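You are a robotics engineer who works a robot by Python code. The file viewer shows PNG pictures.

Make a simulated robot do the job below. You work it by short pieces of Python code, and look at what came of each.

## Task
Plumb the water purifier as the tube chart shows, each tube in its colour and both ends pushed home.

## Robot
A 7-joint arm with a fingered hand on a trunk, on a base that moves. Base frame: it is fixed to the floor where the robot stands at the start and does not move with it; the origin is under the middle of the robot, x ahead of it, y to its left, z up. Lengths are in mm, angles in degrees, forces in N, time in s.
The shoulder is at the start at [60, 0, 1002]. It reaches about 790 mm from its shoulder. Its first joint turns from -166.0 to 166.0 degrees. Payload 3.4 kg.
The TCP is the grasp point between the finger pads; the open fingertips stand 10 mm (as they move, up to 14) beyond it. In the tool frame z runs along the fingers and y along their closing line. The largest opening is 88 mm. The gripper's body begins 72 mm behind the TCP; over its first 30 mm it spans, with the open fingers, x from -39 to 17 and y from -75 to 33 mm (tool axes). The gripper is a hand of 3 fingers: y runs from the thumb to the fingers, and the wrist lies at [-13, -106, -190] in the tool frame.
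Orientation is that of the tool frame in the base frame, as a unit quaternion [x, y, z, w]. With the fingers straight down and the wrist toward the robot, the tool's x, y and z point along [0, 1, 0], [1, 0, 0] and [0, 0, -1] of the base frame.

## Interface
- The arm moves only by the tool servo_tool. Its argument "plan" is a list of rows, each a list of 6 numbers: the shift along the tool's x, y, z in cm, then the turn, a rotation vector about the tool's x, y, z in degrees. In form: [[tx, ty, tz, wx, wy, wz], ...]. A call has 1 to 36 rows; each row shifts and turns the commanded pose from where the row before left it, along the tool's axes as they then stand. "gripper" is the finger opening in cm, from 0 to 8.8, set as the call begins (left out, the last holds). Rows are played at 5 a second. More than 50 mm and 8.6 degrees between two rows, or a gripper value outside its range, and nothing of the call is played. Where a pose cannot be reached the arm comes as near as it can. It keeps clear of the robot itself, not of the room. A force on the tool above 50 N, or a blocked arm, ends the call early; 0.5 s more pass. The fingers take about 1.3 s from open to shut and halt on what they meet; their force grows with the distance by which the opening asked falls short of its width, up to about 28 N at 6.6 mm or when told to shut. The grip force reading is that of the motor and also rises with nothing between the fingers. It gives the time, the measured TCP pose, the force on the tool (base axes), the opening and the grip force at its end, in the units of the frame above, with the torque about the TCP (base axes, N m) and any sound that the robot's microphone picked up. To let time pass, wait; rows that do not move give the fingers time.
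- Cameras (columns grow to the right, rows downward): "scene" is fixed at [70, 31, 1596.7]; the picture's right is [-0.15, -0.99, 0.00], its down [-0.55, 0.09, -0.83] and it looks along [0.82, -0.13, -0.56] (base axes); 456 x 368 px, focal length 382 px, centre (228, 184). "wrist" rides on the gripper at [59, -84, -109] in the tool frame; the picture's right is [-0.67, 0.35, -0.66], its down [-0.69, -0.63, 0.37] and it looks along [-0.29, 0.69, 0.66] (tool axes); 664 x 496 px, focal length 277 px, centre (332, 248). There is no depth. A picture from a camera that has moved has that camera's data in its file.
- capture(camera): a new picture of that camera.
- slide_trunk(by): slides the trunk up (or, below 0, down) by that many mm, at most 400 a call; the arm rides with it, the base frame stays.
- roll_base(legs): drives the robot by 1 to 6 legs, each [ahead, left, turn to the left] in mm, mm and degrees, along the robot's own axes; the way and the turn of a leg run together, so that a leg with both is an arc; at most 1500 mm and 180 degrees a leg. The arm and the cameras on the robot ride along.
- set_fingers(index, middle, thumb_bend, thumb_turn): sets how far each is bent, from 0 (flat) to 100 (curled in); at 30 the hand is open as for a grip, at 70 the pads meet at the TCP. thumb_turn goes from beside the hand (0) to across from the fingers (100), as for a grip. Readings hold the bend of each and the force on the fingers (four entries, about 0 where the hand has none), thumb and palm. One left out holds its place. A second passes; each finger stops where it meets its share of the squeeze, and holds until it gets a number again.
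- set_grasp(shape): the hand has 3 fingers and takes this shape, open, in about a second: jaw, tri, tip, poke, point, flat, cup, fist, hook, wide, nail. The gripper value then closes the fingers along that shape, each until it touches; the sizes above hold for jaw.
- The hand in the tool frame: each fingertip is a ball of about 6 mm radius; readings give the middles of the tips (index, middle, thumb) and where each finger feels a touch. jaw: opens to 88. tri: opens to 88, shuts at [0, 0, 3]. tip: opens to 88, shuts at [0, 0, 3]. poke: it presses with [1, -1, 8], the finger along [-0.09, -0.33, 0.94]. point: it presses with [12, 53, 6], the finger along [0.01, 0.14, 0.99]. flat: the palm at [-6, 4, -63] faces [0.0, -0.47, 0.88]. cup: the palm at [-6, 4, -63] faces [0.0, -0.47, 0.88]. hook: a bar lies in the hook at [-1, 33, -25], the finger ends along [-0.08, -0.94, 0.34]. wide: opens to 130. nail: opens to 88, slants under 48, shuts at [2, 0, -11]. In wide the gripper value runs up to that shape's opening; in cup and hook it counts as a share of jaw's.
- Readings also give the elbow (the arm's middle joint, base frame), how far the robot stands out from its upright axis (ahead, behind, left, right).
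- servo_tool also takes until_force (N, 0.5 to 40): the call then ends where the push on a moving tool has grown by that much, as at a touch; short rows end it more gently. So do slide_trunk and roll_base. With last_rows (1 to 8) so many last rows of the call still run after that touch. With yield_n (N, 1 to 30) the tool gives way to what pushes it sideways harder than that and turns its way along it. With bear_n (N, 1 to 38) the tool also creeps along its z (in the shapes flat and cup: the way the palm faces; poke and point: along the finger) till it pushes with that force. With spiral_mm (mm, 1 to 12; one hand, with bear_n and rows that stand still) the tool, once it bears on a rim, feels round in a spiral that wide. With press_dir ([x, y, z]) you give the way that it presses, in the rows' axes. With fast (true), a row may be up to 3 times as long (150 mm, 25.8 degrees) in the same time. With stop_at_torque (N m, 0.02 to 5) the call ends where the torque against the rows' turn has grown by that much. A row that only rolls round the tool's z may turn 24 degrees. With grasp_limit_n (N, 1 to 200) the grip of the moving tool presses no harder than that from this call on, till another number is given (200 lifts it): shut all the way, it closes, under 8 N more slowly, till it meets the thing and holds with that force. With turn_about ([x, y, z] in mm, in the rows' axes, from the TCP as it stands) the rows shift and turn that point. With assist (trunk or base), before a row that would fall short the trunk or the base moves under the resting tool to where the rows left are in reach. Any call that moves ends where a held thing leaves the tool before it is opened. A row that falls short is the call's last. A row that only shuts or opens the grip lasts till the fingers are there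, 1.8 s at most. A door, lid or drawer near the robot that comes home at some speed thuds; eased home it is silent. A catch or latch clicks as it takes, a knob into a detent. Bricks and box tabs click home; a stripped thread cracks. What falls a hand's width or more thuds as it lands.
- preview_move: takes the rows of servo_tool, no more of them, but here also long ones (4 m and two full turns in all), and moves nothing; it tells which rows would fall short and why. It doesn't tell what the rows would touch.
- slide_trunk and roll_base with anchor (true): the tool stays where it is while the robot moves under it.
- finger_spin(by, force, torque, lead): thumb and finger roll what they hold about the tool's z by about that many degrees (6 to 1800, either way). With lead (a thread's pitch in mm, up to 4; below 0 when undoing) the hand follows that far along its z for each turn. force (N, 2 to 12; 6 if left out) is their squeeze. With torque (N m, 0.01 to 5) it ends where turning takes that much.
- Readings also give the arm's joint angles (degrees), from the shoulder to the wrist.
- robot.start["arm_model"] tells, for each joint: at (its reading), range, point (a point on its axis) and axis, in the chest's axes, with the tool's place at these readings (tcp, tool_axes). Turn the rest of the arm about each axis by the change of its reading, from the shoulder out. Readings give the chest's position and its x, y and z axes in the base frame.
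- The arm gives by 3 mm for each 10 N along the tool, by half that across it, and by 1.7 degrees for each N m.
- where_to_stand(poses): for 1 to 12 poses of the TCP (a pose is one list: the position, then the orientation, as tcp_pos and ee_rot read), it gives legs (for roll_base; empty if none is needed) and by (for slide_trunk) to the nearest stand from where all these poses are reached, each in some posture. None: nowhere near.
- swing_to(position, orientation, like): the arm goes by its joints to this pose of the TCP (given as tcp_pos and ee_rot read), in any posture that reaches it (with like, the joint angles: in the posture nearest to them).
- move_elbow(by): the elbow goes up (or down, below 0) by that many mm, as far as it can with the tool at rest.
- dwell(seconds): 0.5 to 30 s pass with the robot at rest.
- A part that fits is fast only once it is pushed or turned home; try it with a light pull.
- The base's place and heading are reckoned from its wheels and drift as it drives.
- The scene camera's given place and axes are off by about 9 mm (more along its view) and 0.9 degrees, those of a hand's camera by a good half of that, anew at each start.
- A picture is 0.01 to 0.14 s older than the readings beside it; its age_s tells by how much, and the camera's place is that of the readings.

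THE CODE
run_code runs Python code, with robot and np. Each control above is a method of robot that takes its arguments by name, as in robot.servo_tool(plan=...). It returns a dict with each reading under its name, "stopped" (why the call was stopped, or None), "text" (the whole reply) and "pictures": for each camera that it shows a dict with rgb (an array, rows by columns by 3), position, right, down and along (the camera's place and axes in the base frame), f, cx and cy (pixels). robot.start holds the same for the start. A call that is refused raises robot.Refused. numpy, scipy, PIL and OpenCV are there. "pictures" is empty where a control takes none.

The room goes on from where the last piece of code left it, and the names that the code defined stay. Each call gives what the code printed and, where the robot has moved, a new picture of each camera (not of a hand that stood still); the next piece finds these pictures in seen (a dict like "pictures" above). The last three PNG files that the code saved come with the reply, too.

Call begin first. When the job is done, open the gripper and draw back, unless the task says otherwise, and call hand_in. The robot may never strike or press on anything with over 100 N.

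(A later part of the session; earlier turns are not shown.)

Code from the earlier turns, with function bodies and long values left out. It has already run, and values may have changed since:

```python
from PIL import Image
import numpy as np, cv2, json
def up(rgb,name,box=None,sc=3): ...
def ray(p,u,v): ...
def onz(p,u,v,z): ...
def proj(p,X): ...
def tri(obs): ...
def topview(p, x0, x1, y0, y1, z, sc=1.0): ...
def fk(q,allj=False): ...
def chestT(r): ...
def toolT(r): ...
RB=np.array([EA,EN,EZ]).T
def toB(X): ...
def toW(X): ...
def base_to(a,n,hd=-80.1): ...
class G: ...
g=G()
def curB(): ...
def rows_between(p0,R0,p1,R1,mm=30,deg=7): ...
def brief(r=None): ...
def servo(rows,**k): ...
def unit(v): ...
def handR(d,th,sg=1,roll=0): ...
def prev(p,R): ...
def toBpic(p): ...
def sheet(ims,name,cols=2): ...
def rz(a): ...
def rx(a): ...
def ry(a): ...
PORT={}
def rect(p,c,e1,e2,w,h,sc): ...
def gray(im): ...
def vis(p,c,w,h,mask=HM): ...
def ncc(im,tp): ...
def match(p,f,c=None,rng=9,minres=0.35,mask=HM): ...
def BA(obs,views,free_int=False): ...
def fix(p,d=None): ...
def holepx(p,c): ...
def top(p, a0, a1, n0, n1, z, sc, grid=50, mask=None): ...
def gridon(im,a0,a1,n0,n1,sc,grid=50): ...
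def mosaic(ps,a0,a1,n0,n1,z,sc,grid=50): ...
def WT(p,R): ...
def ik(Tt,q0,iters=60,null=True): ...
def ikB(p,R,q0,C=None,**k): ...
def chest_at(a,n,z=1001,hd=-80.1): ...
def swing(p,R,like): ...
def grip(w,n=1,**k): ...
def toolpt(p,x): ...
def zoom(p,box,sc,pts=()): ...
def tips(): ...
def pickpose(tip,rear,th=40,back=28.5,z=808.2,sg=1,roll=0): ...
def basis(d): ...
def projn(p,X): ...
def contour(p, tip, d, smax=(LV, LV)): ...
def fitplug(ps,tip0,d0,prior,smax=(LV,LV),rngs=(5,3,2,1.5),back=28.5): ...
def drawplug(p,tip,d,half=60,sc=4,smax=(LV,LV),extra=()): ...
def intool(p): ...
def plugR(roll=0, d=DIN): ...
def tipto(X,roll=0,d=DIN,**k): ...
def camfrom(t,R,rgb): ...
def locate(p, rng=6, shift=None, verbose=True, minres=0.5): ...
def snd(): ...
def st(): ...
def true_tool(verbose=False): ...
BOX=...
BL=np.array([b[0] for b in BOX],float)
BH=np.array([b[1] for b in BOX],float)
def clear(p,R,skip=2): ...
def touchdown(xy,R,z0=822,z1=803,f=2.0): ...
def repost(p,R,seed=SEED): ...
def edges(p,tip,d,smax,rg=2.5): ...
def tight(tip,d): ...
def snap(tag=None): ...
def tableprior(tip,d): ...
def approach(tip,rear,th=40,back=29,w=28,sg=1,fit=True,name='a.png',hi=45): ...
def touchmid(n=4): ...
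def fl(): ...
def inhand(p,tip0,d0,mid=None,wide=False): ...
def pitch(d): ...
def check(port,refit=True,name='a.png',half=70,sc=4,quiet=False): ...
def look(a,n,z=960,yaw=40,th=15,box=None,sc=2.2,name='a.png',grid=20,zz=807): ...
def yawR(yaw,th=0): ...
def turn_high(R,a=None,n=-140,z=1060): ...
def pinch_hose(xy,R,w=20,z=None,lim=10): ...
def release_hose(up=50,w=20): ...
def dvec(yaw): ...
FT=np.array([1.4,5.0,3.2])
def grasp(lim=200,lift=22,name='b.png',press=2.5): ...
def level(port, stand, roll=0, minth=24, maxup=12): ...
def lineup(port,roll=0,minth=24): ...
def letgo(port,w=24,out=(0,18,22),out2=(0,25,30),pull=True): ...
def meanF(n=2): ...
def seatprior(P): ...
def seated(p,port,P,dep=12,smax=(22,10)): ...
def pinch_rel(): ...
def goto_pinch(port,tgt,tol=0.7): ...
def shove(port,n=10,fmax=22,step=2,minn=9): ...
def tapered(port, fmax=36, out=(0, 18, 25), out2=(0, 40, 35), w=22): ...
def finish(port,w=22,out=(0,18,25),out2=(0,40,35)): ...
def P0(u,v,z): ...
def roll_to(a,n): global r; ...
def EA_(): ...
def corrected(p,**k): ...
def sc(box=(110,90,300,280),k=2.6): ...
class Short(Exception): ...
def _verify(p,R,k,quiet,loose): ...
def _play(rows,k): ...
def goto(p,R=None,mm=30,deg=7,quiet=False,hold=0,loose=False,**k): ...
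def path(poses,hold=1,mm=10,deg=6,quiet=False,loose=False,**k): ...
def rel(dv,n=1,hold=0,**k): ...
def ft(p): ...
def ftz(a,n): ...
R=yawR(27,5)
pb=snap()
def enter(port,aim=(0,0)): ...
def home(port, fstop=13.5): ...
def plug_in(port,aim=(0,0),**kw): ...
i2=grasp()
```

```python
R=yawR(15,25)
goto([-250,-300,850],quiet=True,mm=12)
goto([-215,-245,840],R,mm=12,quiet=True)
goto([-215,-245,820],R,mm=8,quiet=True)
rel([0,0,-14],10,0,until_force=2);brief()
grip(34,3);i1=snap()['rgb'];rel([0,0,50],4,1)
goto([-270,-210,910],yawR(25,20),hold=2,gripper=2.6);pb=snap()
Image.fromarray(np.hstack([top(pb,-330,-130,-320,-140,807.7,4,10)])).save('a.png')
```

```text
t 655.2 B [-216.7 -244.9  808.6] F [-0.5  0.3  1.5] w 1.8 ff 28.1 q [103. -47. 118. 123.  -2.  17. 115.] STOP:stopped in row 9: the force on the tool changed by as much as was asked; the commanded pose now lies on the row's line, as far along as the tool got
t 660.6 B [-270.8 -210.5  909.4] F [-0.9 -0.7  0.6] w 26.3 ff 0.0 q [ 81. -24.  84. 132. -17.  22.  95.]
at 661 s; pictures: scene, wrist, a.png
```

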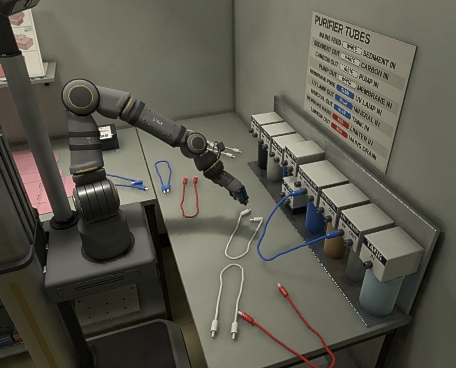

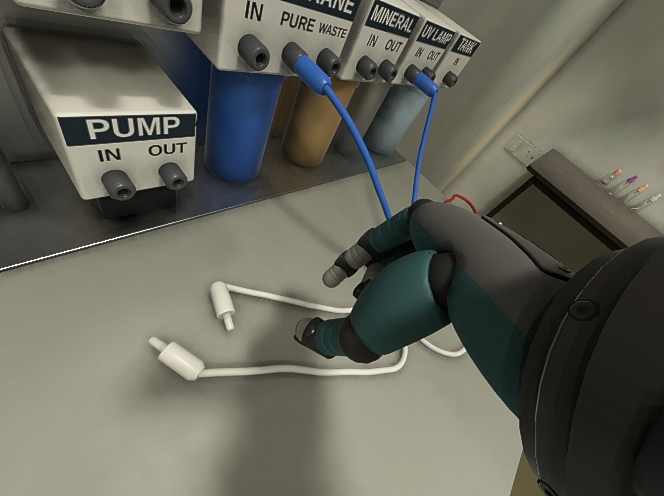

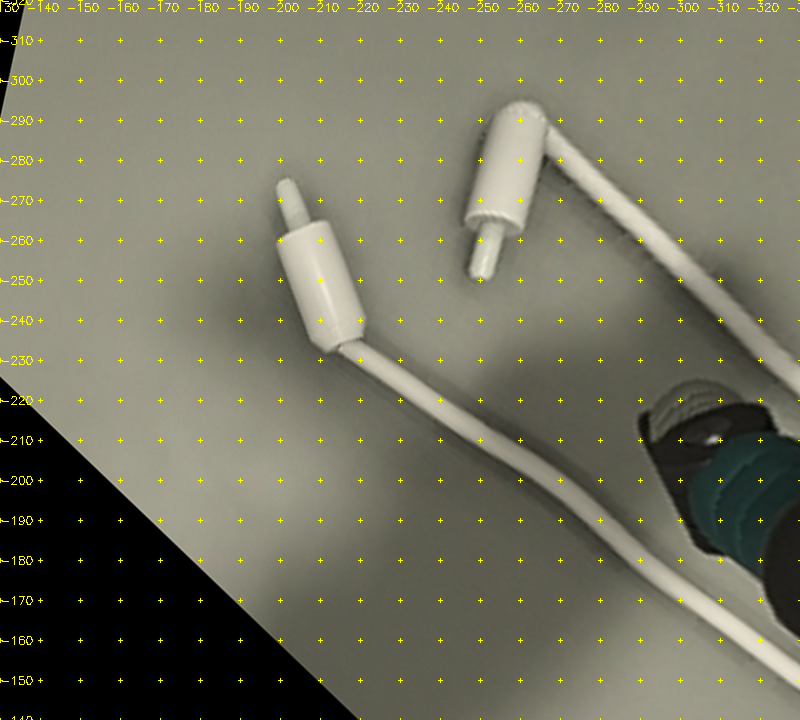

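```python
def sweep(H,y0,y1,hy=35,ht=0,r=38,z=809.0,up=(0,10,45)):
    # fingertip goes on an arc of radius r about the plug's rear end H, from yaw y0 to y1
    if g.r['shape']!='poke': g.r=robot.set_grasp(shape='poke')
    R=yawR(hy,ht);H=np.array([H[0],H[1],0.]);f=lambda y,zz: H+dvec(y)*r+[0,0,zz]-R@FT
    ys=np.linspace(y0,y1,int(abs(y1-y0)/15)+2);print('clear',min(clear(f(y,z),R) for y in ys))
    goto(f(y0,860),R,quiet=True);goto(f(y0,821),R,quiet=True,hold=1,mm=15)
    rel([0,0,-17],11,0,until_force=1.5);zt=tips()[0][2];print('tip z',zt)
    if zt>809.5: rel([0,0,30],2);print('landed on something');return False
    rel([0,0,2],1,1);zc=curB()[0][2];ps=[]
    for y in ys[1:]: q=f(y,z);q[2]=zc;ps.append((q,R))
    path(ps,mm=6,hold=1,quiet=True)
    rel(dvec(y1+np.sign(y0-y1)*90)*5,1);rel(up,3);return True
def totip(w=26):
    if g.r['shape']!='tip': g.r=robot.set_grasp(shape='tip')
    grip(w,1,grasp_limit_n=200)
def view(c,yaw=20,th=25,h=85,side=45,half=80,sc=4,name='a.png',zz=807.7):
    # look at the point c from a hand pose beside it
    R=yawR(yaw,th);t=np.array([c[0],c[1],807+h])+dvec(yaw-90)*side-dvec(yaw)*15
    cl=clear(t,R)
    if cl[0]<12: raise Short('view too close %s'%(cl,))
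    goto(t,R,hold=2,quiet=True);p=snap();im=top(p,c[0]-half,c[0]+half,c[1]-half,c[1]+half,zz,sc,10 if half<=90 else 20)
    if name: Image.fromarray(im).save(name)
    g.pv=p;return im
def grasp(lim=200,lift=22,name='b.png',press=2.5,dz=0):
    tp,d,th,back,sg=g.pl
    pp,Rp=pickpose(tp,tp-d,th,back,sg=sg)
    goto(pp+[0,0,5+dz],Rp,mm=4,quiet=True,hold=1)
    if dz>0: rel([0,0,-5],4,1)
    else:
        rel([0,0,-9],9,0,until_force=press);z=curB()[0][2]-pp[2]
        if z>2.2: print('stopped high by',z);return None
    grip(0,2,grasp_limit_n=lim)
    t=g.r.get('touch');ok=t and t[0] and t[2] and 6<g.r['gripper_width']<13 and min(t[0][2],t[2][2])>-0.8
    if not ok:
        print('bad grasp',g.r['gripper_width'],t);Image.fromarray(zoom(snap(),(240,220,400,360),4)).save(name);return None
    rel([0,0,lift],max(1,int(lift/7)),2)
    if touchmid(4) is None: print('no hold',g.r['gripper_width'],g.r['finger_force']);return None
    p=snap();t_=np.radians(th);d0=np.array([sg*np.cos(t_),0,np.sin(t_)]);g.tip,g.dir=g.mid+d0*back,d0;c=0
    if sg>0: g.tip,g.dir,c=inhand(p,g.tip,d0)
    print('inhand',g.tip,pitch(g.dir),'c',round(c,1),'w',g.r['gripper_width'],'ff',g.r['finger_force'],'touch',g.touch.ravel())
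    im=drawplug(intool(p),g.tip,g.dir,half=60,smax=(22,8))
    if name: Image.fromarray(im).save(name)
    if c>17 or g.r['gripper_width']<6 or abs(pitch(g.dir)-th)>14: print('doubtful hold');return None
    return im
if sweep((-261,-292),184,42):
    totip();view((-240,-280))
```

```text
clear (12.8, 4, 16)
t 668.2 B [-260.1 -250.8  808.9] F [-0.4 -0.5  1.9] w 0.0 ff 0.0 q [123. -40. 128. 114.  -9.  25.  78.] STOP:stopped in row 11: the force on the tool changed by as much as was asked; the commanded pose now lies on the row's line, as far along as the tool got
tip z 805.701524289681
at 680 s; pictures: scene, wrist, a.png
```

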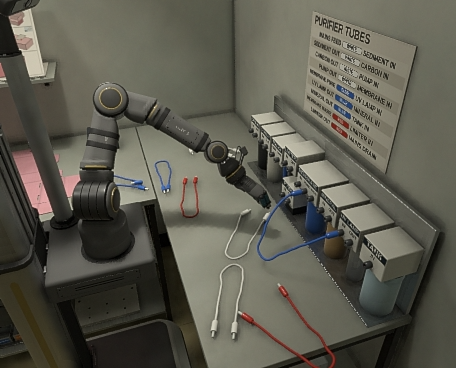

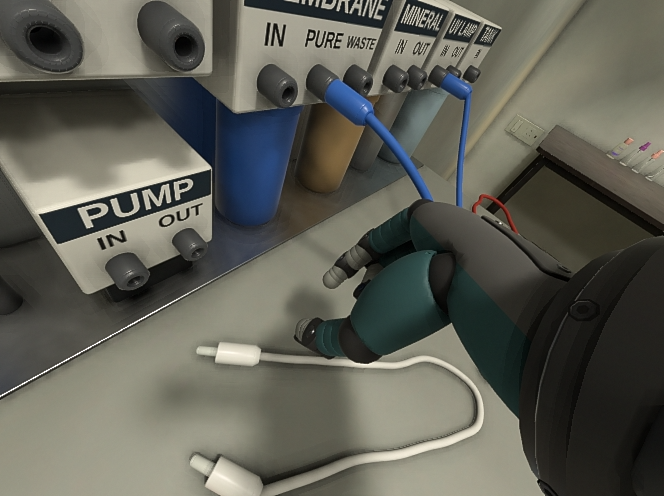

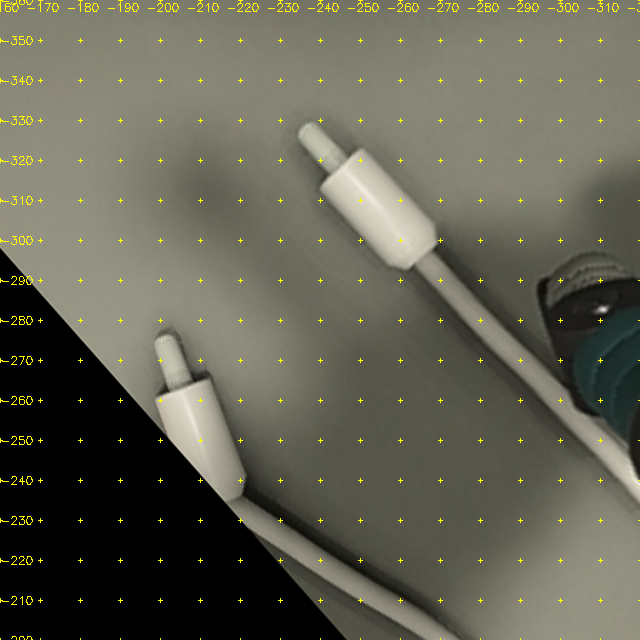

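```python
i1=approach((-236,-329),(-266,-296),th=44,back=33,w=26,name=None,hi=30)
i2=grasp()
if i2 is not None:
    P=PORT['Po']
    goto(curB()[0]+[0,15,12],quiet=True)
    tipto(P+[0,40,-5],mm=10,deg=5,quiet=True)
    tipto(P+[0,24,0],mm=10,hold=2)
    ims=lineup('Po',minth=38)
```

```text
clear (22.3, 6, 'table') (46.3, 2, 16)
t 682.1 B [-261.2 -302.5  818.5] F [0.9 1.  0.4] w 25.8 ff 0.0 q [143. -37. 138. 127. -17. -33.  96.] 
fit [-236.1 -326.2  807.8] [ 38.7 -42.3   0.2] 3.5
inhand [25.1 -2.5 24.6] 40.9 c 8.5 w 10.1 ff 12.8 touch [-0.1  7.2  3.   1.2 -7.7  2.1]
t 694.8 B [-261.2 -308.2  863.2] F [-0.5 -0.   0.2] w 10.0 ff 12.5 q [107. -60. 108. 112.  13.  23. 121.] 
off [ 0.8 23.3  4.2] dir [-0.5  7.1] | hand [28.  -2.5 21.4] 33.8 c 11.4 | F [ 0.3 -0.  -0.1] ff 13.3 w 10.0 
level: up 4.2 clear at home (23.4, 3, 15) ik 0.0 [114. -63. 110. 101.  17.  28. 114.]
off [-1.2 13.8 -1.6] dir [-1.   2.6] | hand [27.2 -1.9 21.9] 35.3 c 10.4 | F [ 0.4 -0.1 -0.1] ff 12.6 w 10.3
at 697 s; pictures: scene, wrist, b.png, a.png
```

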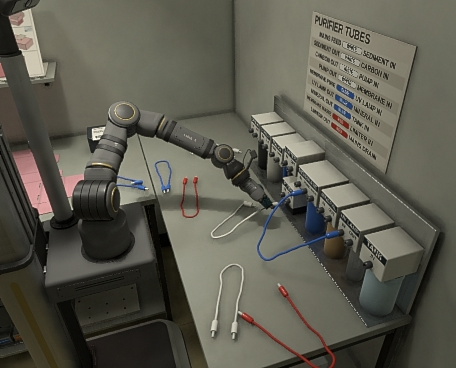

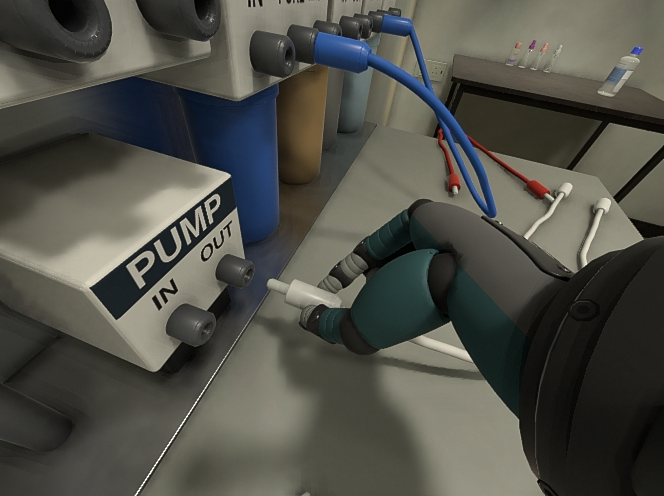

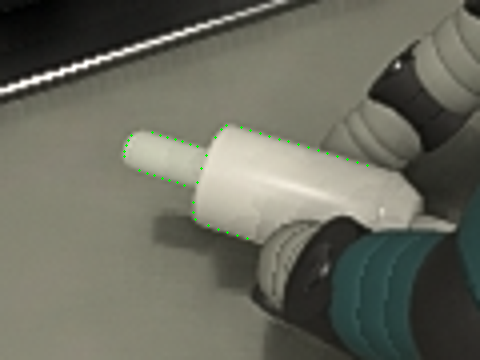

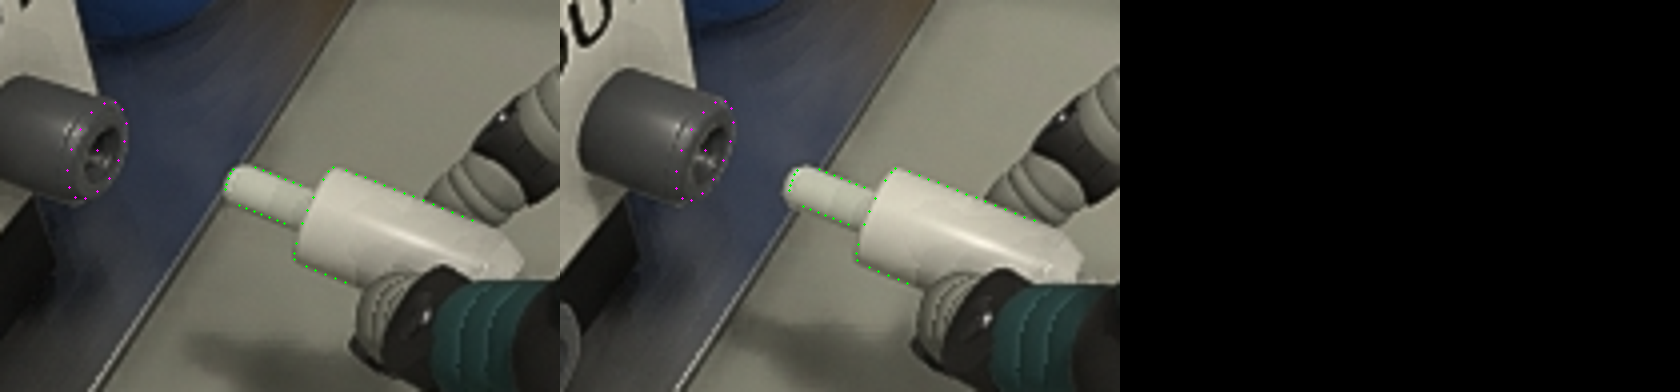

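```python
print(plug_in('Po',out=(0,25,18),out2=(0,45,25)))
```

```text
off [0.6 5.2 0.4] dir [0.1 4. ] | hand [27.9 -2.7 21.3] 33.8 c 8.8 | F [-0.2 -0.3 -0.2] ff 12.8 w 10.8 
off [1.  2.6 0.2] dir [0.4 3.7] | hand [27.8 -2.7 21.5] 34.2 c 9.1 | F [-0.1 -0.7  0.1] ff 12.9 w 10.7 
off [-1.  -0.7 -1.5] dir [-1.4 -1.2] | hand [25.6 -2.  23.6] 39.0 c 11.1 | F [-0.1  0.5  0.2] ff 12.7 w 10.4 
off [-2.2 -1.4 -3.3] dir [-2.5 -3.6] | hand [24.4 -1.3 24.4] 41.4 c 11.6 | F [-0.4  2.1 -0.1] ff 12.8 w 10.3 
off [-1.1 -3.  -1.9] dir [-1.5 -1.3] | hand [25.2 -1.8 23.4] 39.2 c 12.7 | F [ 1.   2.8 -0.7] ff 28.1 w 9.0 
off [-1.4 -3.  -2.3] dir [-1.6 -2.1] | hand [25.  -1.6 23.6] 40.0 c 11.4 | F [ 1.3  3.3 -0.6] ff 27.6 w 8.9 
off [-1.6 -4.9 -2.4] dir [-1.9 -2.6] | hand [24.8 -1.4 23.8] 40.5 c 12.4 | F [ 0.   1.4 -1.1] ff 28.3 w 8.9 
   [-2.5 -5.9 -4. ] [0.1 3.6 0.2] 8.9 
   [-0.7 -6.6 -1. ] [ 1.1  5.7 -0.4] 8.8 
   [-1.3 -7.1 -2.3] [0.9 7.6 0.5] 8.8 
   [-1.5 -7.6 -2.6] [ 0.5 10.5  0.8] 8.8 
   [-1.3 -7.9 -2.4] [ 0.6 11.7  0.9] 8.8 
   [-0.9 -8.7 -2. ] [ 0.8 13.7  0.1] 8.8 
pinch at [-0.2 42.8 -0.5]
seat [  0.2 -10.2  -0. ] [ -1.7 -57.3   0.5] 10.3
[-0.5  2.8  0.4] [[2.6, 5.1, 5.3], None, [0.9, -6.2, 4.5]]
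[0.8 7.1 0.9] 4.9 [[0.6, 5.4, 5.5], None, [-0.1, -5.6, 3.7]]
  pinch [-1.2 32.5  0.3] F [0.6 8.9 2. ] w 4.8 5.3 
  pinch [-1.2 31.7  0.8] F [ 0.4 11.7  1.6] w 4.9 5.4 
  pinch [-1.4 30.   0.2] F [-0.5 12.8  0.9] w 4.9 4.7 ['heard: snap']
  pinch [-1.6 29.   1.2] F [-0.2 16.1  1.2] w 4.9 5.4 
seat [  0.2 -12.1  -0. ] [ -0.9 -57.3   0.1] 9.9
DONE ['Mp', 'Ui', 'Po']
True
at 730 s; pictures: scene, wrist, a.png, b.png
```

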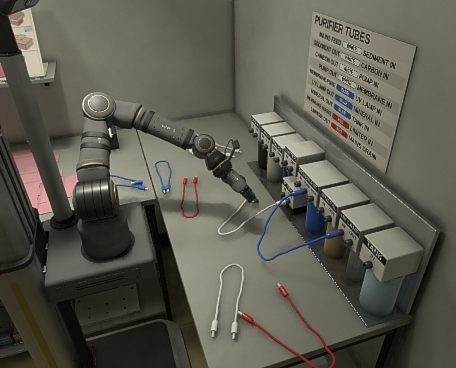

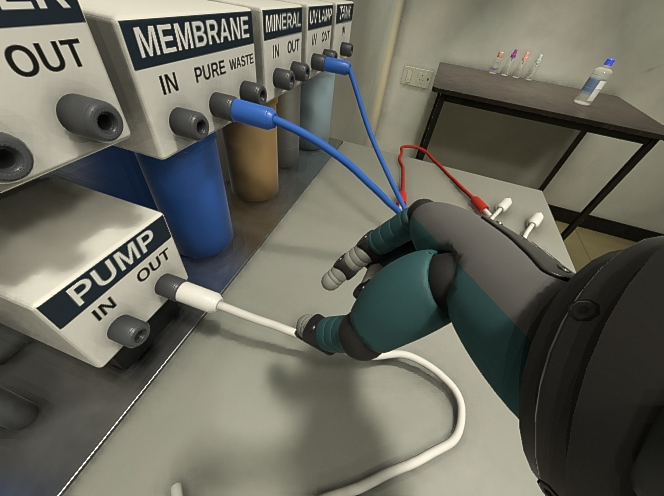

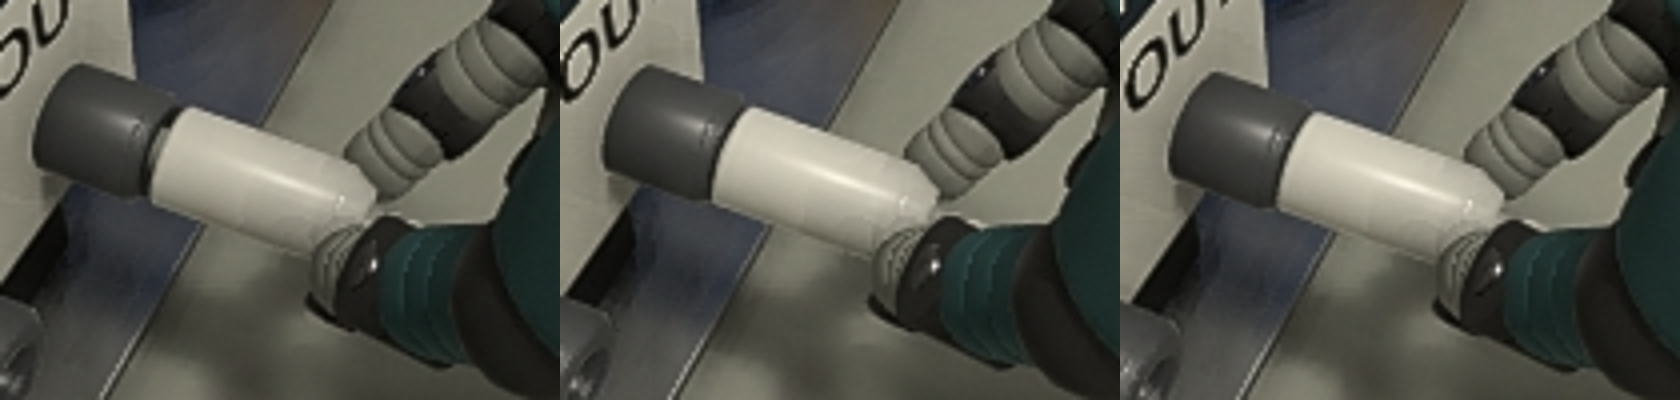

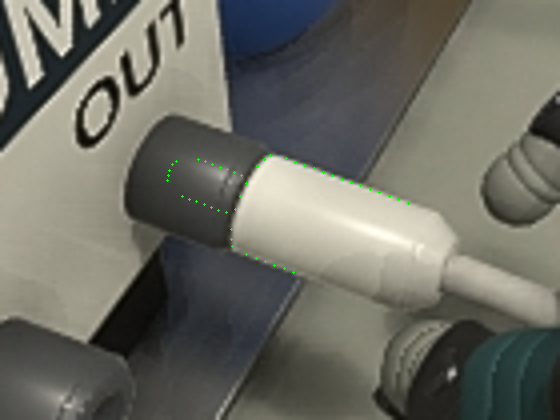

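```python
goto([-230,-250,930],quiet=True)
view((-160,-260),yaw=25,th=25);brief()
```

```text
t 732.3 B [-205.6 -266.7  893. ] F [ 0.4 -0.4  0.1] w 22.4 ff 0.1 q [ 96. -37. 105. 121.   2.  20.  93.]
at 732 s; pictures: scene, wrist, a.png
```

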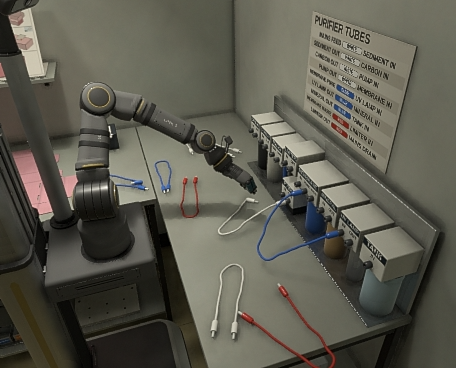

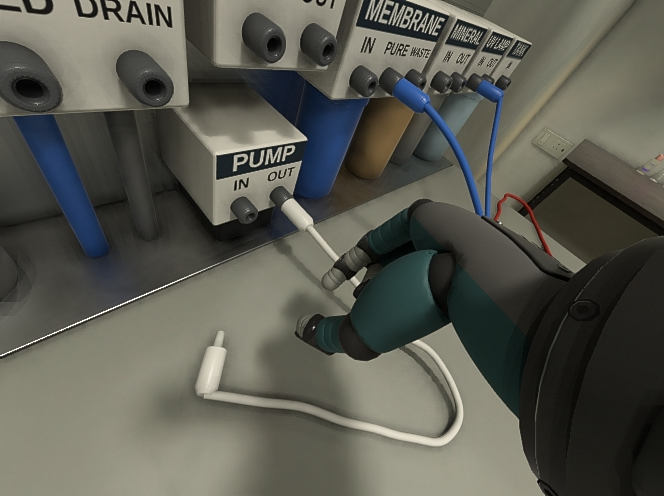

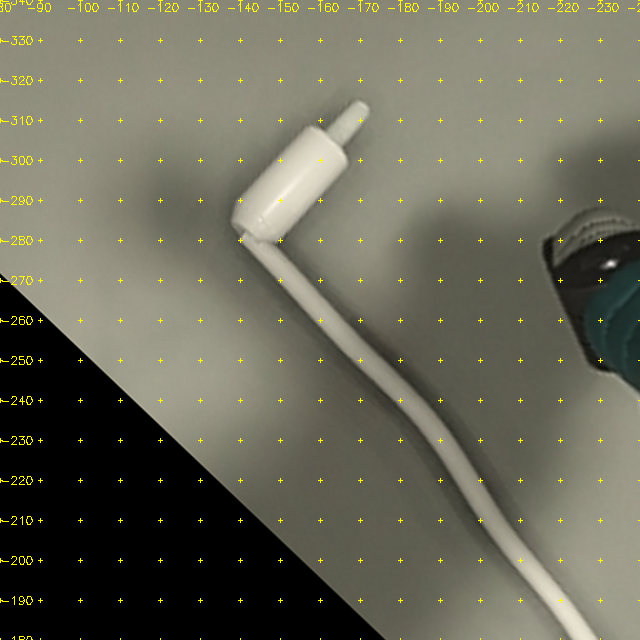

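```python
if sweep((-142.5,-282.5),-66,12,hy=30):
    totip();view((-135,-300))
```

```text
clear (20.4, 13, 9)
t 739.4 B [-171.7 -295.4  809.2] F [-0.3  0.5  2.3] w 0.0 ff 0.1 q [121. -53. 129.  92.   3.  43.  81.] STOP:stopped in row 11: the force on the tool changed by as much as was asked; the commanded pose now lies on the row's line, as far along as the tool got
tip z 807.504276858739
at 752 s; pictures: scene, wrist, a.png
```

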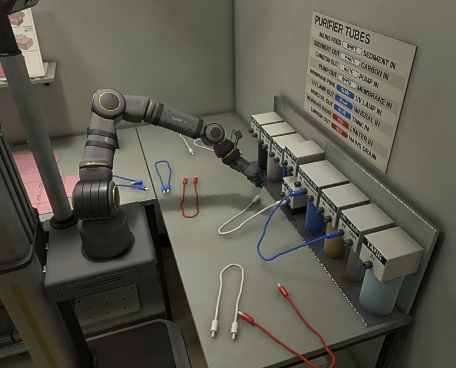

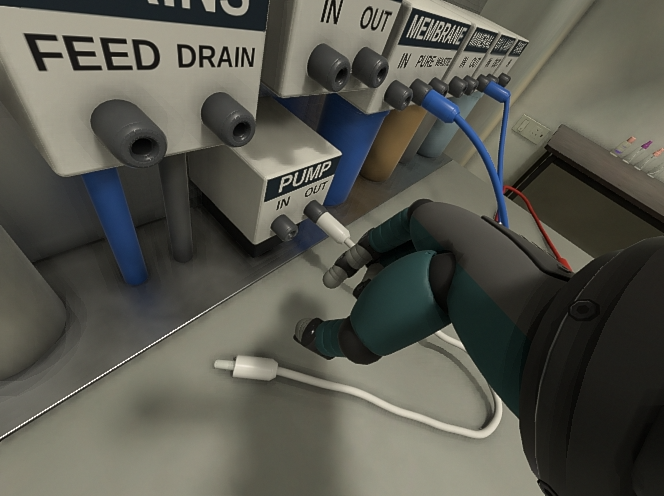

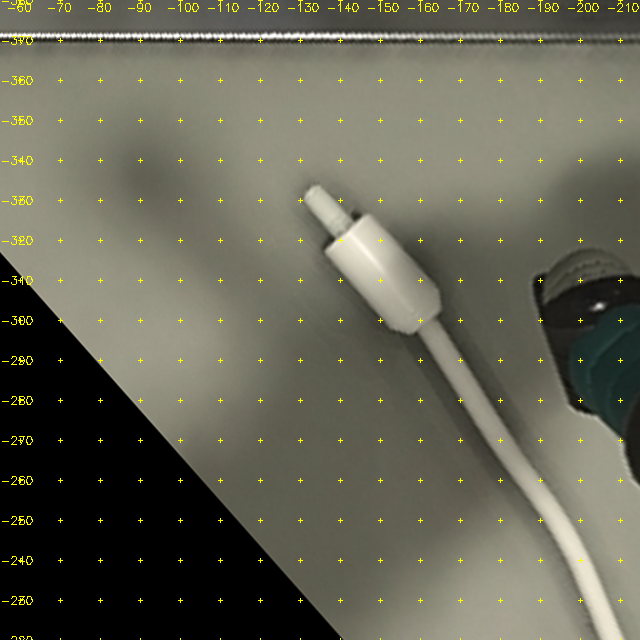

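```python
def upd_boxes():
    global BL,BH
    B=BOX+[(tuple(PORT[n]+[-7.5,0,-7.5]),tuple(PORT[n]+[7.5,32,7.5])) for n in g.done]
    BL=np.array([b[0] for b in B],float);BH=np.array([b[1] for b in B],float)
upd_boxes()
def carry(port,via=(),roll=0,minth=24):
    P=PORT[port];t=curB()[0]
    goto([t[0],max(t[1],-300),max(t[2],850)],quiet=True,mm=12)
    for v in via: tipto(v,roll=roll,mm=15,deg=6,quiet=True)
    tipto(P+[0,55,0],roll=roll,mm=15,deg=6,quiet=True)
    tipto(P+[0,24,0],roll=roll,mm=10,hold=2)
    return lineup(port,roll,minth)
i1=approach((-132,-333),(-161.5,-300),th=42,back=33,w=26,name=None,hi=30)
i2=grasp()
if i2 is not None: ims=carry('Mi',via=[(-190,-305,920)])
```

```text
clear (23.7, 6, 'table') (40.8, 6, 27)
t 757.6 B [-155.4 -305.9  821.8] F [ 0.6 -0.2 -0.5] w 27.7 ff 0.0 q [120. -41. 133. 123.   5. -20.  90.] 
fit [-136.6 -331.6  807.7] [ 39.2 -41.8  -0.1] 4.4
bad grasp 15.8 [[0.8, 6.5, 1.6], None, [-0.8, -7.5, 0.7]]
at 763 s; pictures: scene, wrist, b.png
```

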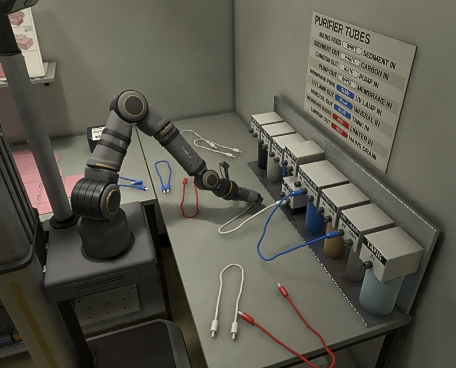

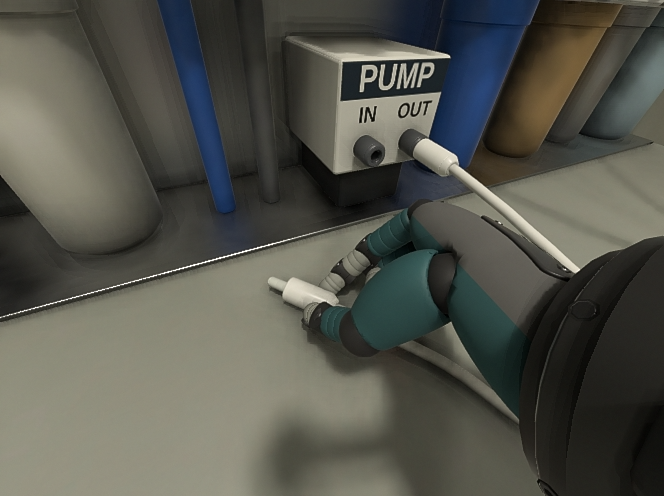

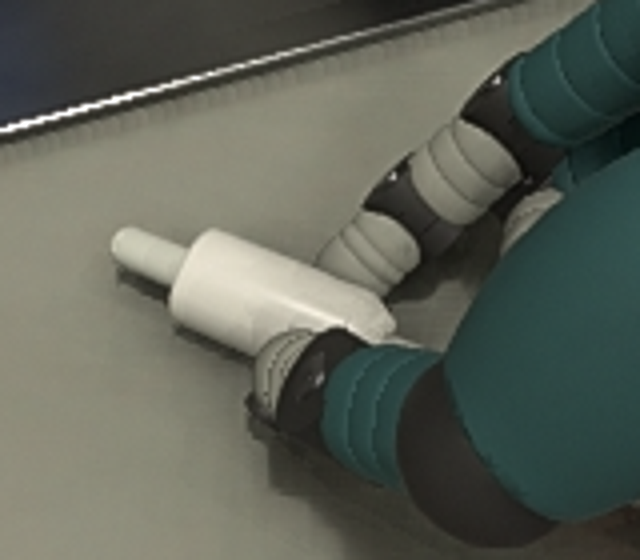

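```python
for i in range(3):
    g.r=robot.dwell(seconds=0.5);print(g.r['gripper_width'],g.r['finger_force'],g.r['fingertips'][::2],g.r.get('touch'),np.array(g.r['force'])@RB)
def afterlift(name='b.png',lift=22):
    tp,d,th,back,sg=g.pl
    rel([0,0,lift],max(1,int(lift/7)),2)
    if touchmid(4) is None: print('no hold',g.r['gripper_width'],g.r['finger_force']);return None
    p=snap();t_=np.radians(th);d0=np.array([sg*np.cos(t_),0,np.sin(t_)]);g.tip,g.dir=g.mid+d0*back,d0;c=0
    if sg>0: g.tip,g.dir,c=inhand(p,g.tip,d0)
    print('inhand',g.tip,pitch(g.dir),'c',round(c,1),'w',g.r['gripper_width'],'ff',g.r['finger_force'],'touch',g.touch.ravel())
    im=drawplug(intool(p),g.tip,g.dir,half=60,smax=(22,8))
    if name: Image.fromarray(im).save(name)
    if c>17 or g.r['gripper_width']<6 or abs(pitch(g.dir)-th)>14: print('doubtful hold');return None
    return im
i2=afterlift()
```

```text
15.5 28.0 [[0.3, 10.6, 2.8], [1.3, -10.3, 1.1]] [[0.1, 6.7, 2.7], None, [0.6, -6.8, 0.8]] [0.5 0.7 0.1]
15.5 28.1 [[0.3, 10.6, 2.8], [1.3, -10.3, 1.1]] [[1.5, 7.7, 1.5], None, [0.0, -6.4, 1.0]] [-0.2 -0.5  1.5]
15.5 28.8 [[0.3, 10.6, 2.8], [1.3, -10.3, 1.1]] [[1.0, 8.1, 1.8], None, [0.2, -6.6, 0.9]] [-0.7  0.5  0.7]
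inhand [26.9 -0.4 25.1] 40.0 c 13.6 w 14.8 ff 28.1 touch [ 1.2  7.9  2.3  0.2 -7.3  1.2]
at 768 s; pictures: scene, wrist, b.png
```

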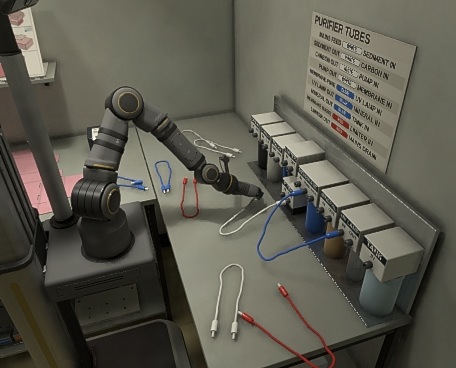

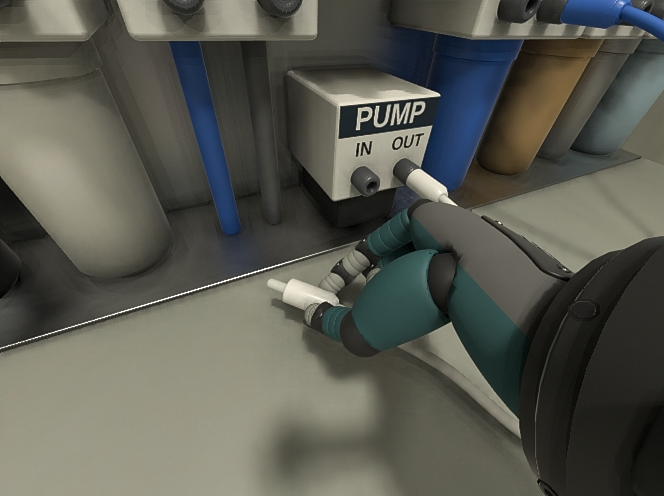

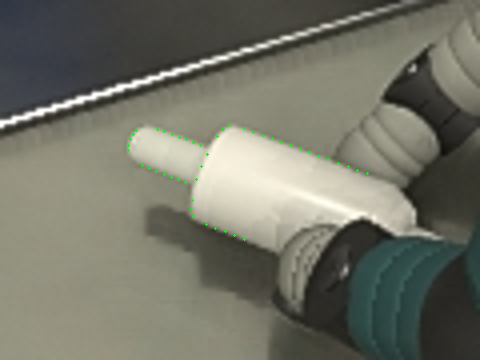

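```python
AIM=(-0.5,-0.9)
ims=carry('Mi',via=[(-190,-305,920)])
```

```text
t 773.3 B [-306.1 -274.   958.3] F [-0.1  0.2  0. ] w 0.0 ff 10.1 q [ 97. -51.  88. 121.  23.  24.  93.] STOP:stopped in row 9: the held thing left the tool; the commanded pose is now the measured one
Traceback (most recent call last):
  File "code92", line 11, in carry
    tipto(P+[0,55,0],roll=roll,mm=15,deg=6,quiet=True)
    ~~~~~^^^^^^^^^^^^^^^^^^^^^^^^^^^^^^^^^^^^^^^^^^^^^
  File "code23", line 10, in tipto
    R=plugR(roll,d);return goto(np.array(X,float)-R@g.tip,R,**k)
                           ~~~~^^^^^^^^^^^^^^^^^^^^^^^^^^^^^^^^^
  File "code78", line 14, in goto
    _play(rows_between(p0,R0,p,R,mm,deg)+[[0]*6]*hold,k);_verify(p,R,k,quiet,loose);return g.r
                                                         ~~~~~~~^^^^^^^^^^^^^^^^^^^
  File "code78", line 7, in _verify
    raise Short('fell short by %s, %.1f deg: %s'%(p1-p,er,g.r['text'][-250:]))
Short: fell short by [10.8  1.7 -3.5], 0.3 deg: 72.0, 276.0, 266.0]
chest position: [925.7, 317.2, 1006.1]
chest axes: [[0.1683, -0.9857, 0.0004], [0.9857, 0.1683, -0.0011], [0.001, 0.0006, 1.0]]
heard: thud
stopped in row 9: the held thing left the tool; the commanded pose is now the measured one
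at 774 s; pictures: scene, wrist
```

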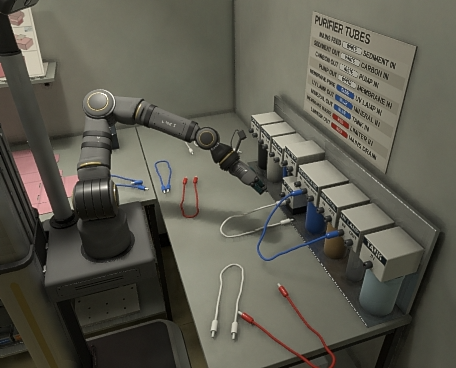

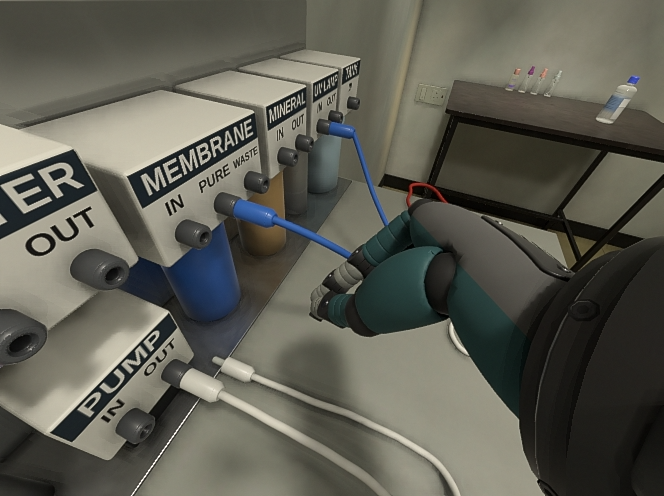

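```python
def grasp(lift=22,name='b.png',press=2.0,dz=0):
    tp,d,th,back,sg=g.pl
    pp,Rp=pickpose(tp,tp-d,th,back,sg=sg)
    goto(pp+[0,0,5+dz],Rp,mm=4,quiet=True,hold=1)
    if dz>0: rel([0,0,-5],4,1)
    else:
        rel([0,0,-9],9,0,until_force=press);z=curB()[0][2]-pp[2]
        if z>2.4: print('stopped high by',z);return None
    grip(0,4,grasp_limit_n=13)
    t=g.r.get('touch');ok=t and t[0] and t[2] and 5<g.r['gripper_width']<17 and min(t[0][2],t[2][2])>-0.8
    print('closed',g.r['gripper_width'],g.r['finger_force'],t)
    if not ok:
        print('bad grasp');Image.fromarray(zoom(snap(),(240,220,400,360),4)).save(name);return None
    rel([0,0,7],1,3);firm()
    return afterlift(name,lift-7)
def firm():
    # aim at a steady 12 to 14 N
    if g.r['finger_force']<9:
        grip(0,3,grasp_limit_n=200);print('limit lifted',g.r['finger_force'],g.r['gripper_width'])
    if g.r['finger_force']>18:
        grip(0,2,grasp_limit_n=13);print('limited',g.r['finger_force'],g.r['gripper_width'])
grip(26,1)
view((-300,-310),yaw=15,th=30,h=130,side=20);brief()
```

```text
t 779.0 B [-322.  -300.3  936.8] F [ 0.1 -0.2 -0.2] w 24.8 ff 0.0 q [113. -37. 101. 115.  16.  20.  75.]
at 779 s; pictures: scene, wrist, a.png
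```

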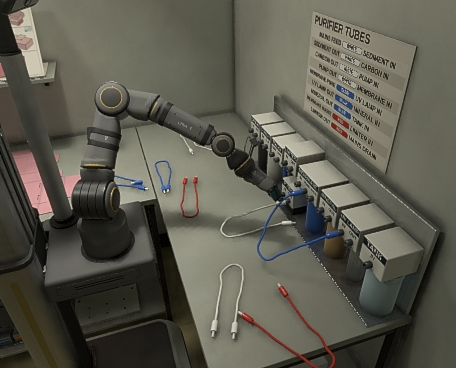

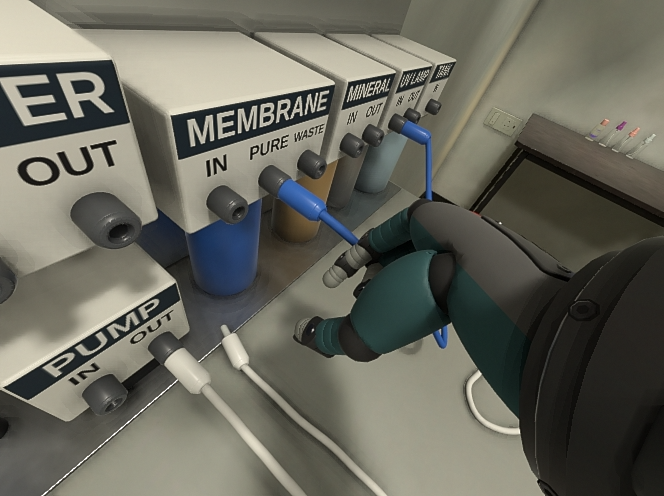

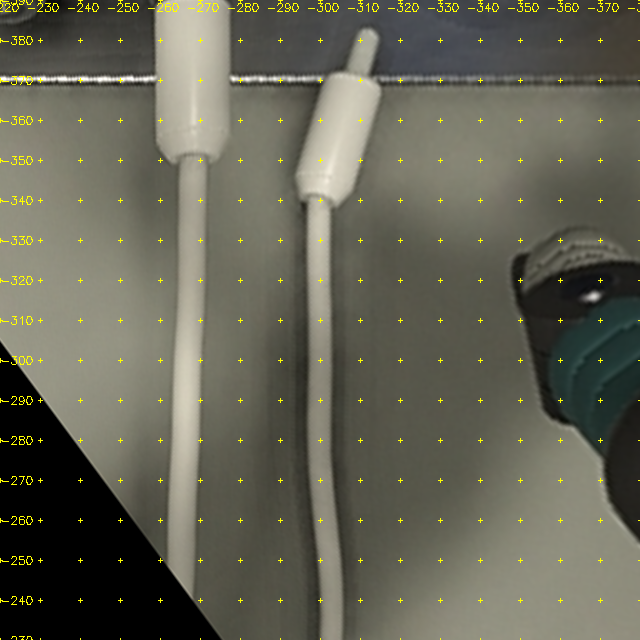

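```python
goto([-330,-230,930],yawR(10,10),quiet=True,hold=2);pa=snap()
goto([-305,-215,870],yawR(2,5),quiet=True,hold=2,gripper=1.6);pb=snap()
Image.fromarray(np.hstack([top(p,-350,-220,-300,-110,804,3.5,10) for p in (pa,pb)])).save('a.png')
```

```text
at 781 s; pictures: scene, wrist, a.png
```

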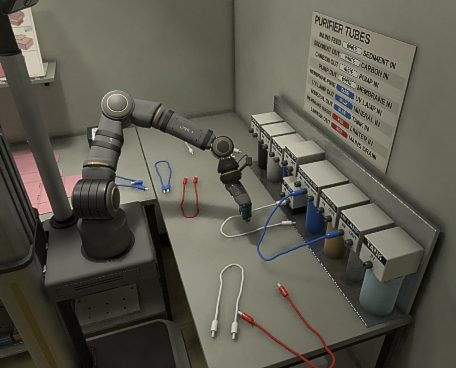

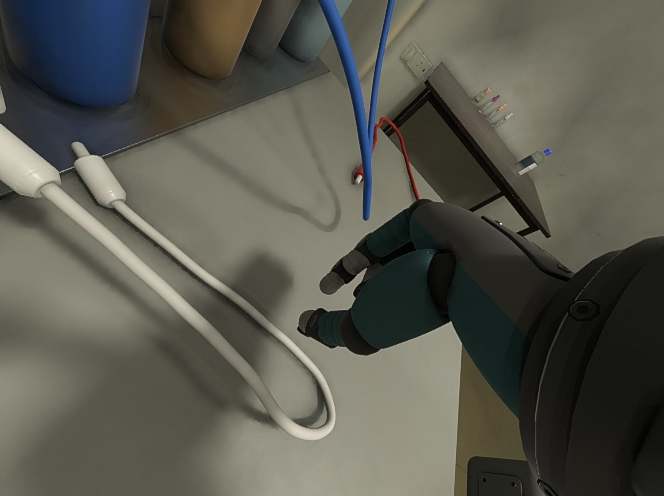

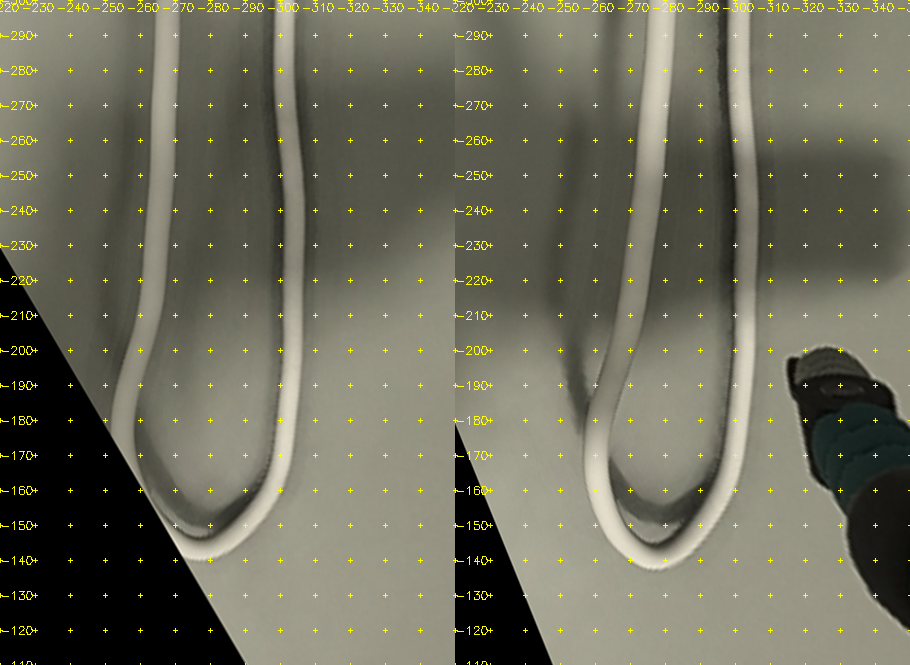

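```python
pinch_hose((-302.5,-195),yawR(2,5),w=16,lim=12)
rel([0,0,1.5],1);z=curB()[0][2]
path([([-295,-195,z],yawR(22,5)),([-280,-190,z],yawR(40,5)),([-262,-178,z],yawR(48,5))],mm=5,deg=3,hold=2)
i1=sc((170,150,340,290),3.5)
release_hose(60,w=18)
view((-170,-280),yaw=25,th=25,h=110,half=90)
Image.fromarray(i1).save('b.png')
```

```text
t 784.7 B [-301.8 -194.6  809.9] F [-0.1  0.2  1.7] w 14.1 ff 0.1 q [111. -53. 110. 119.  18.  38.  85.] STOP:stopped in row 6: the force on the tool changed by as much as was asked; the commanded pose now lies on the row's line, as far along as the tool got
0.0 [0.0, 0.0, 0.1, 0.0, 0.0, 0.0]
t 791.1 B [-262.2 -179.5  812.6] F [-1.1 -1.9  1. ] w 0.0 ff 12.2 q [104. -30. 110. 139.   4.   4.  55.]
at 795 s; pictures: scene, wrist, a.png, b.png
```

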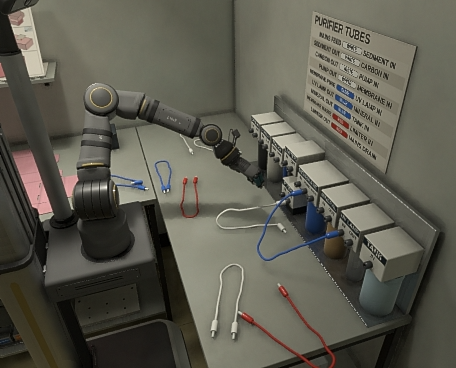

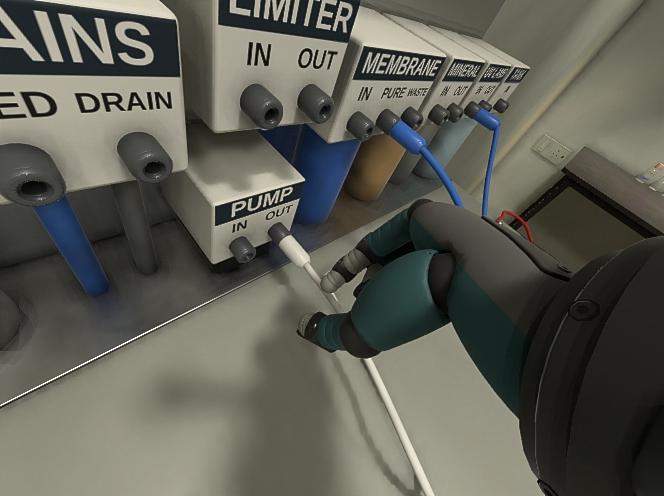

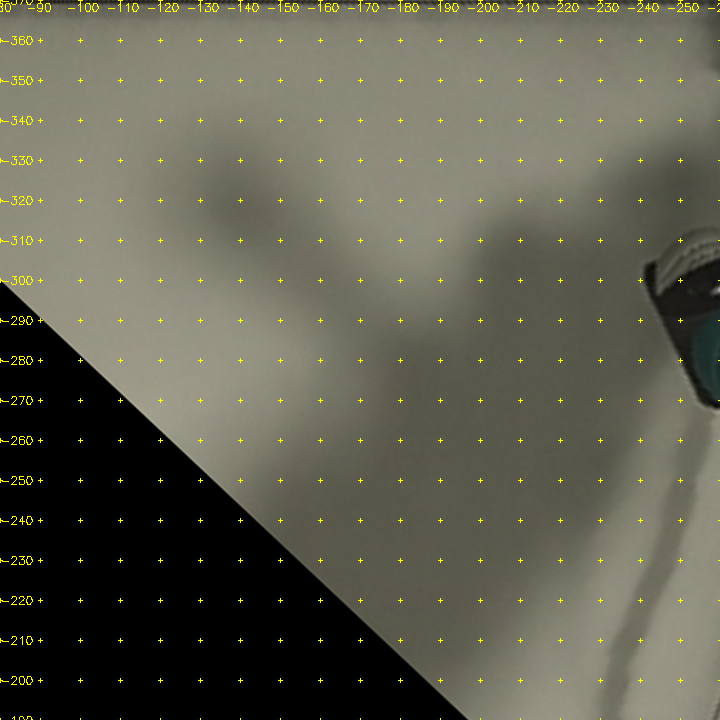

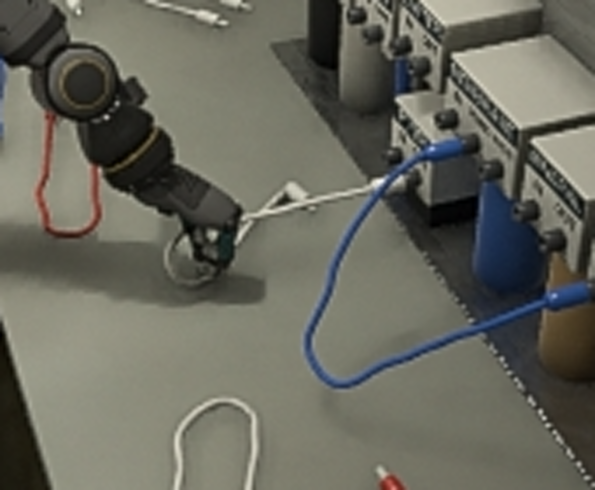

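```python
goto([-240,-260,960],quiet=True)
view((-335,-290),yaw=35,th=25,h=150,side=10,half=80);brief()
```

```text
t 797.6 B [-350.6 -284.2  957.1] F [0.2 0.1 0.3] w 17.4 ff 0.1 q [125. -14. 110. 117.   8.  16.  47.]
at 798 s; pictures: scene, wrist, a.png
```

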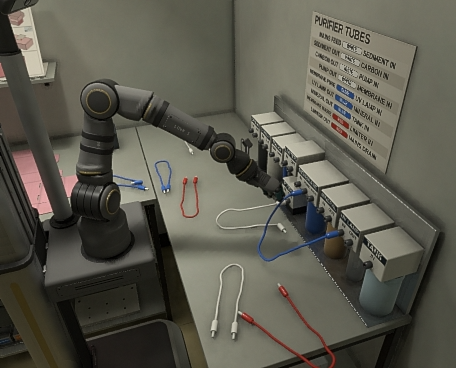

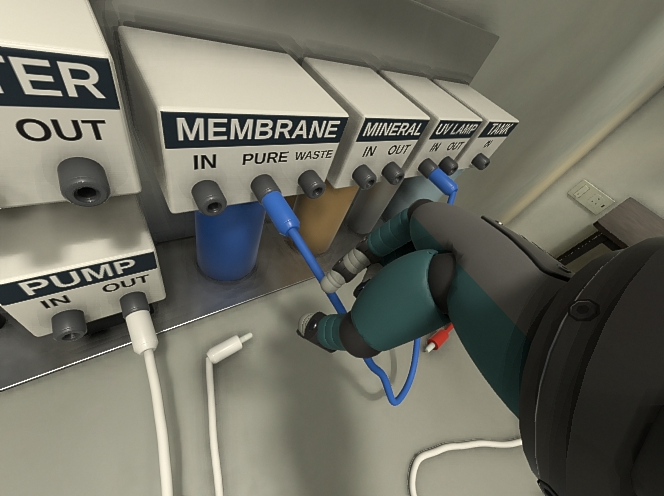

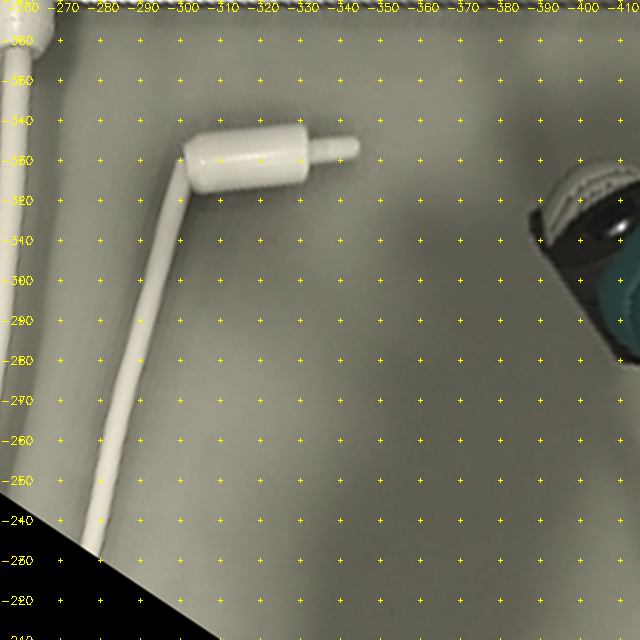

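```python
goto([-330,-240,1000],yawR(60,0),quiet=True)
goto([-320,-290,930],yawR(95,0),quiet=True);brief()
i1=approach((-345,-333.3),(-302,-329),th=0,back=27,w=24,sg=-1,fit=False,hi=40)
```

```text
t 800.9 B [-323.1 -289.7  931.2] F [-0.1  0.6 -1. ] w 17.4 ff 0.0 q [ 72.  33.  72. 106. -42.  30.  13.] 
clear (14.2, 4, 3) (-5.5, 8, 25)
t 803.3 B [-318.8 -332.5  823.3] F [-0.2 -0.3  0.4] w 22.0 ff 0.1 q [ 48.  44.  47. 100. -56.  18.  23.]
at 804 s; pictures: scene, wrist, a.png
```

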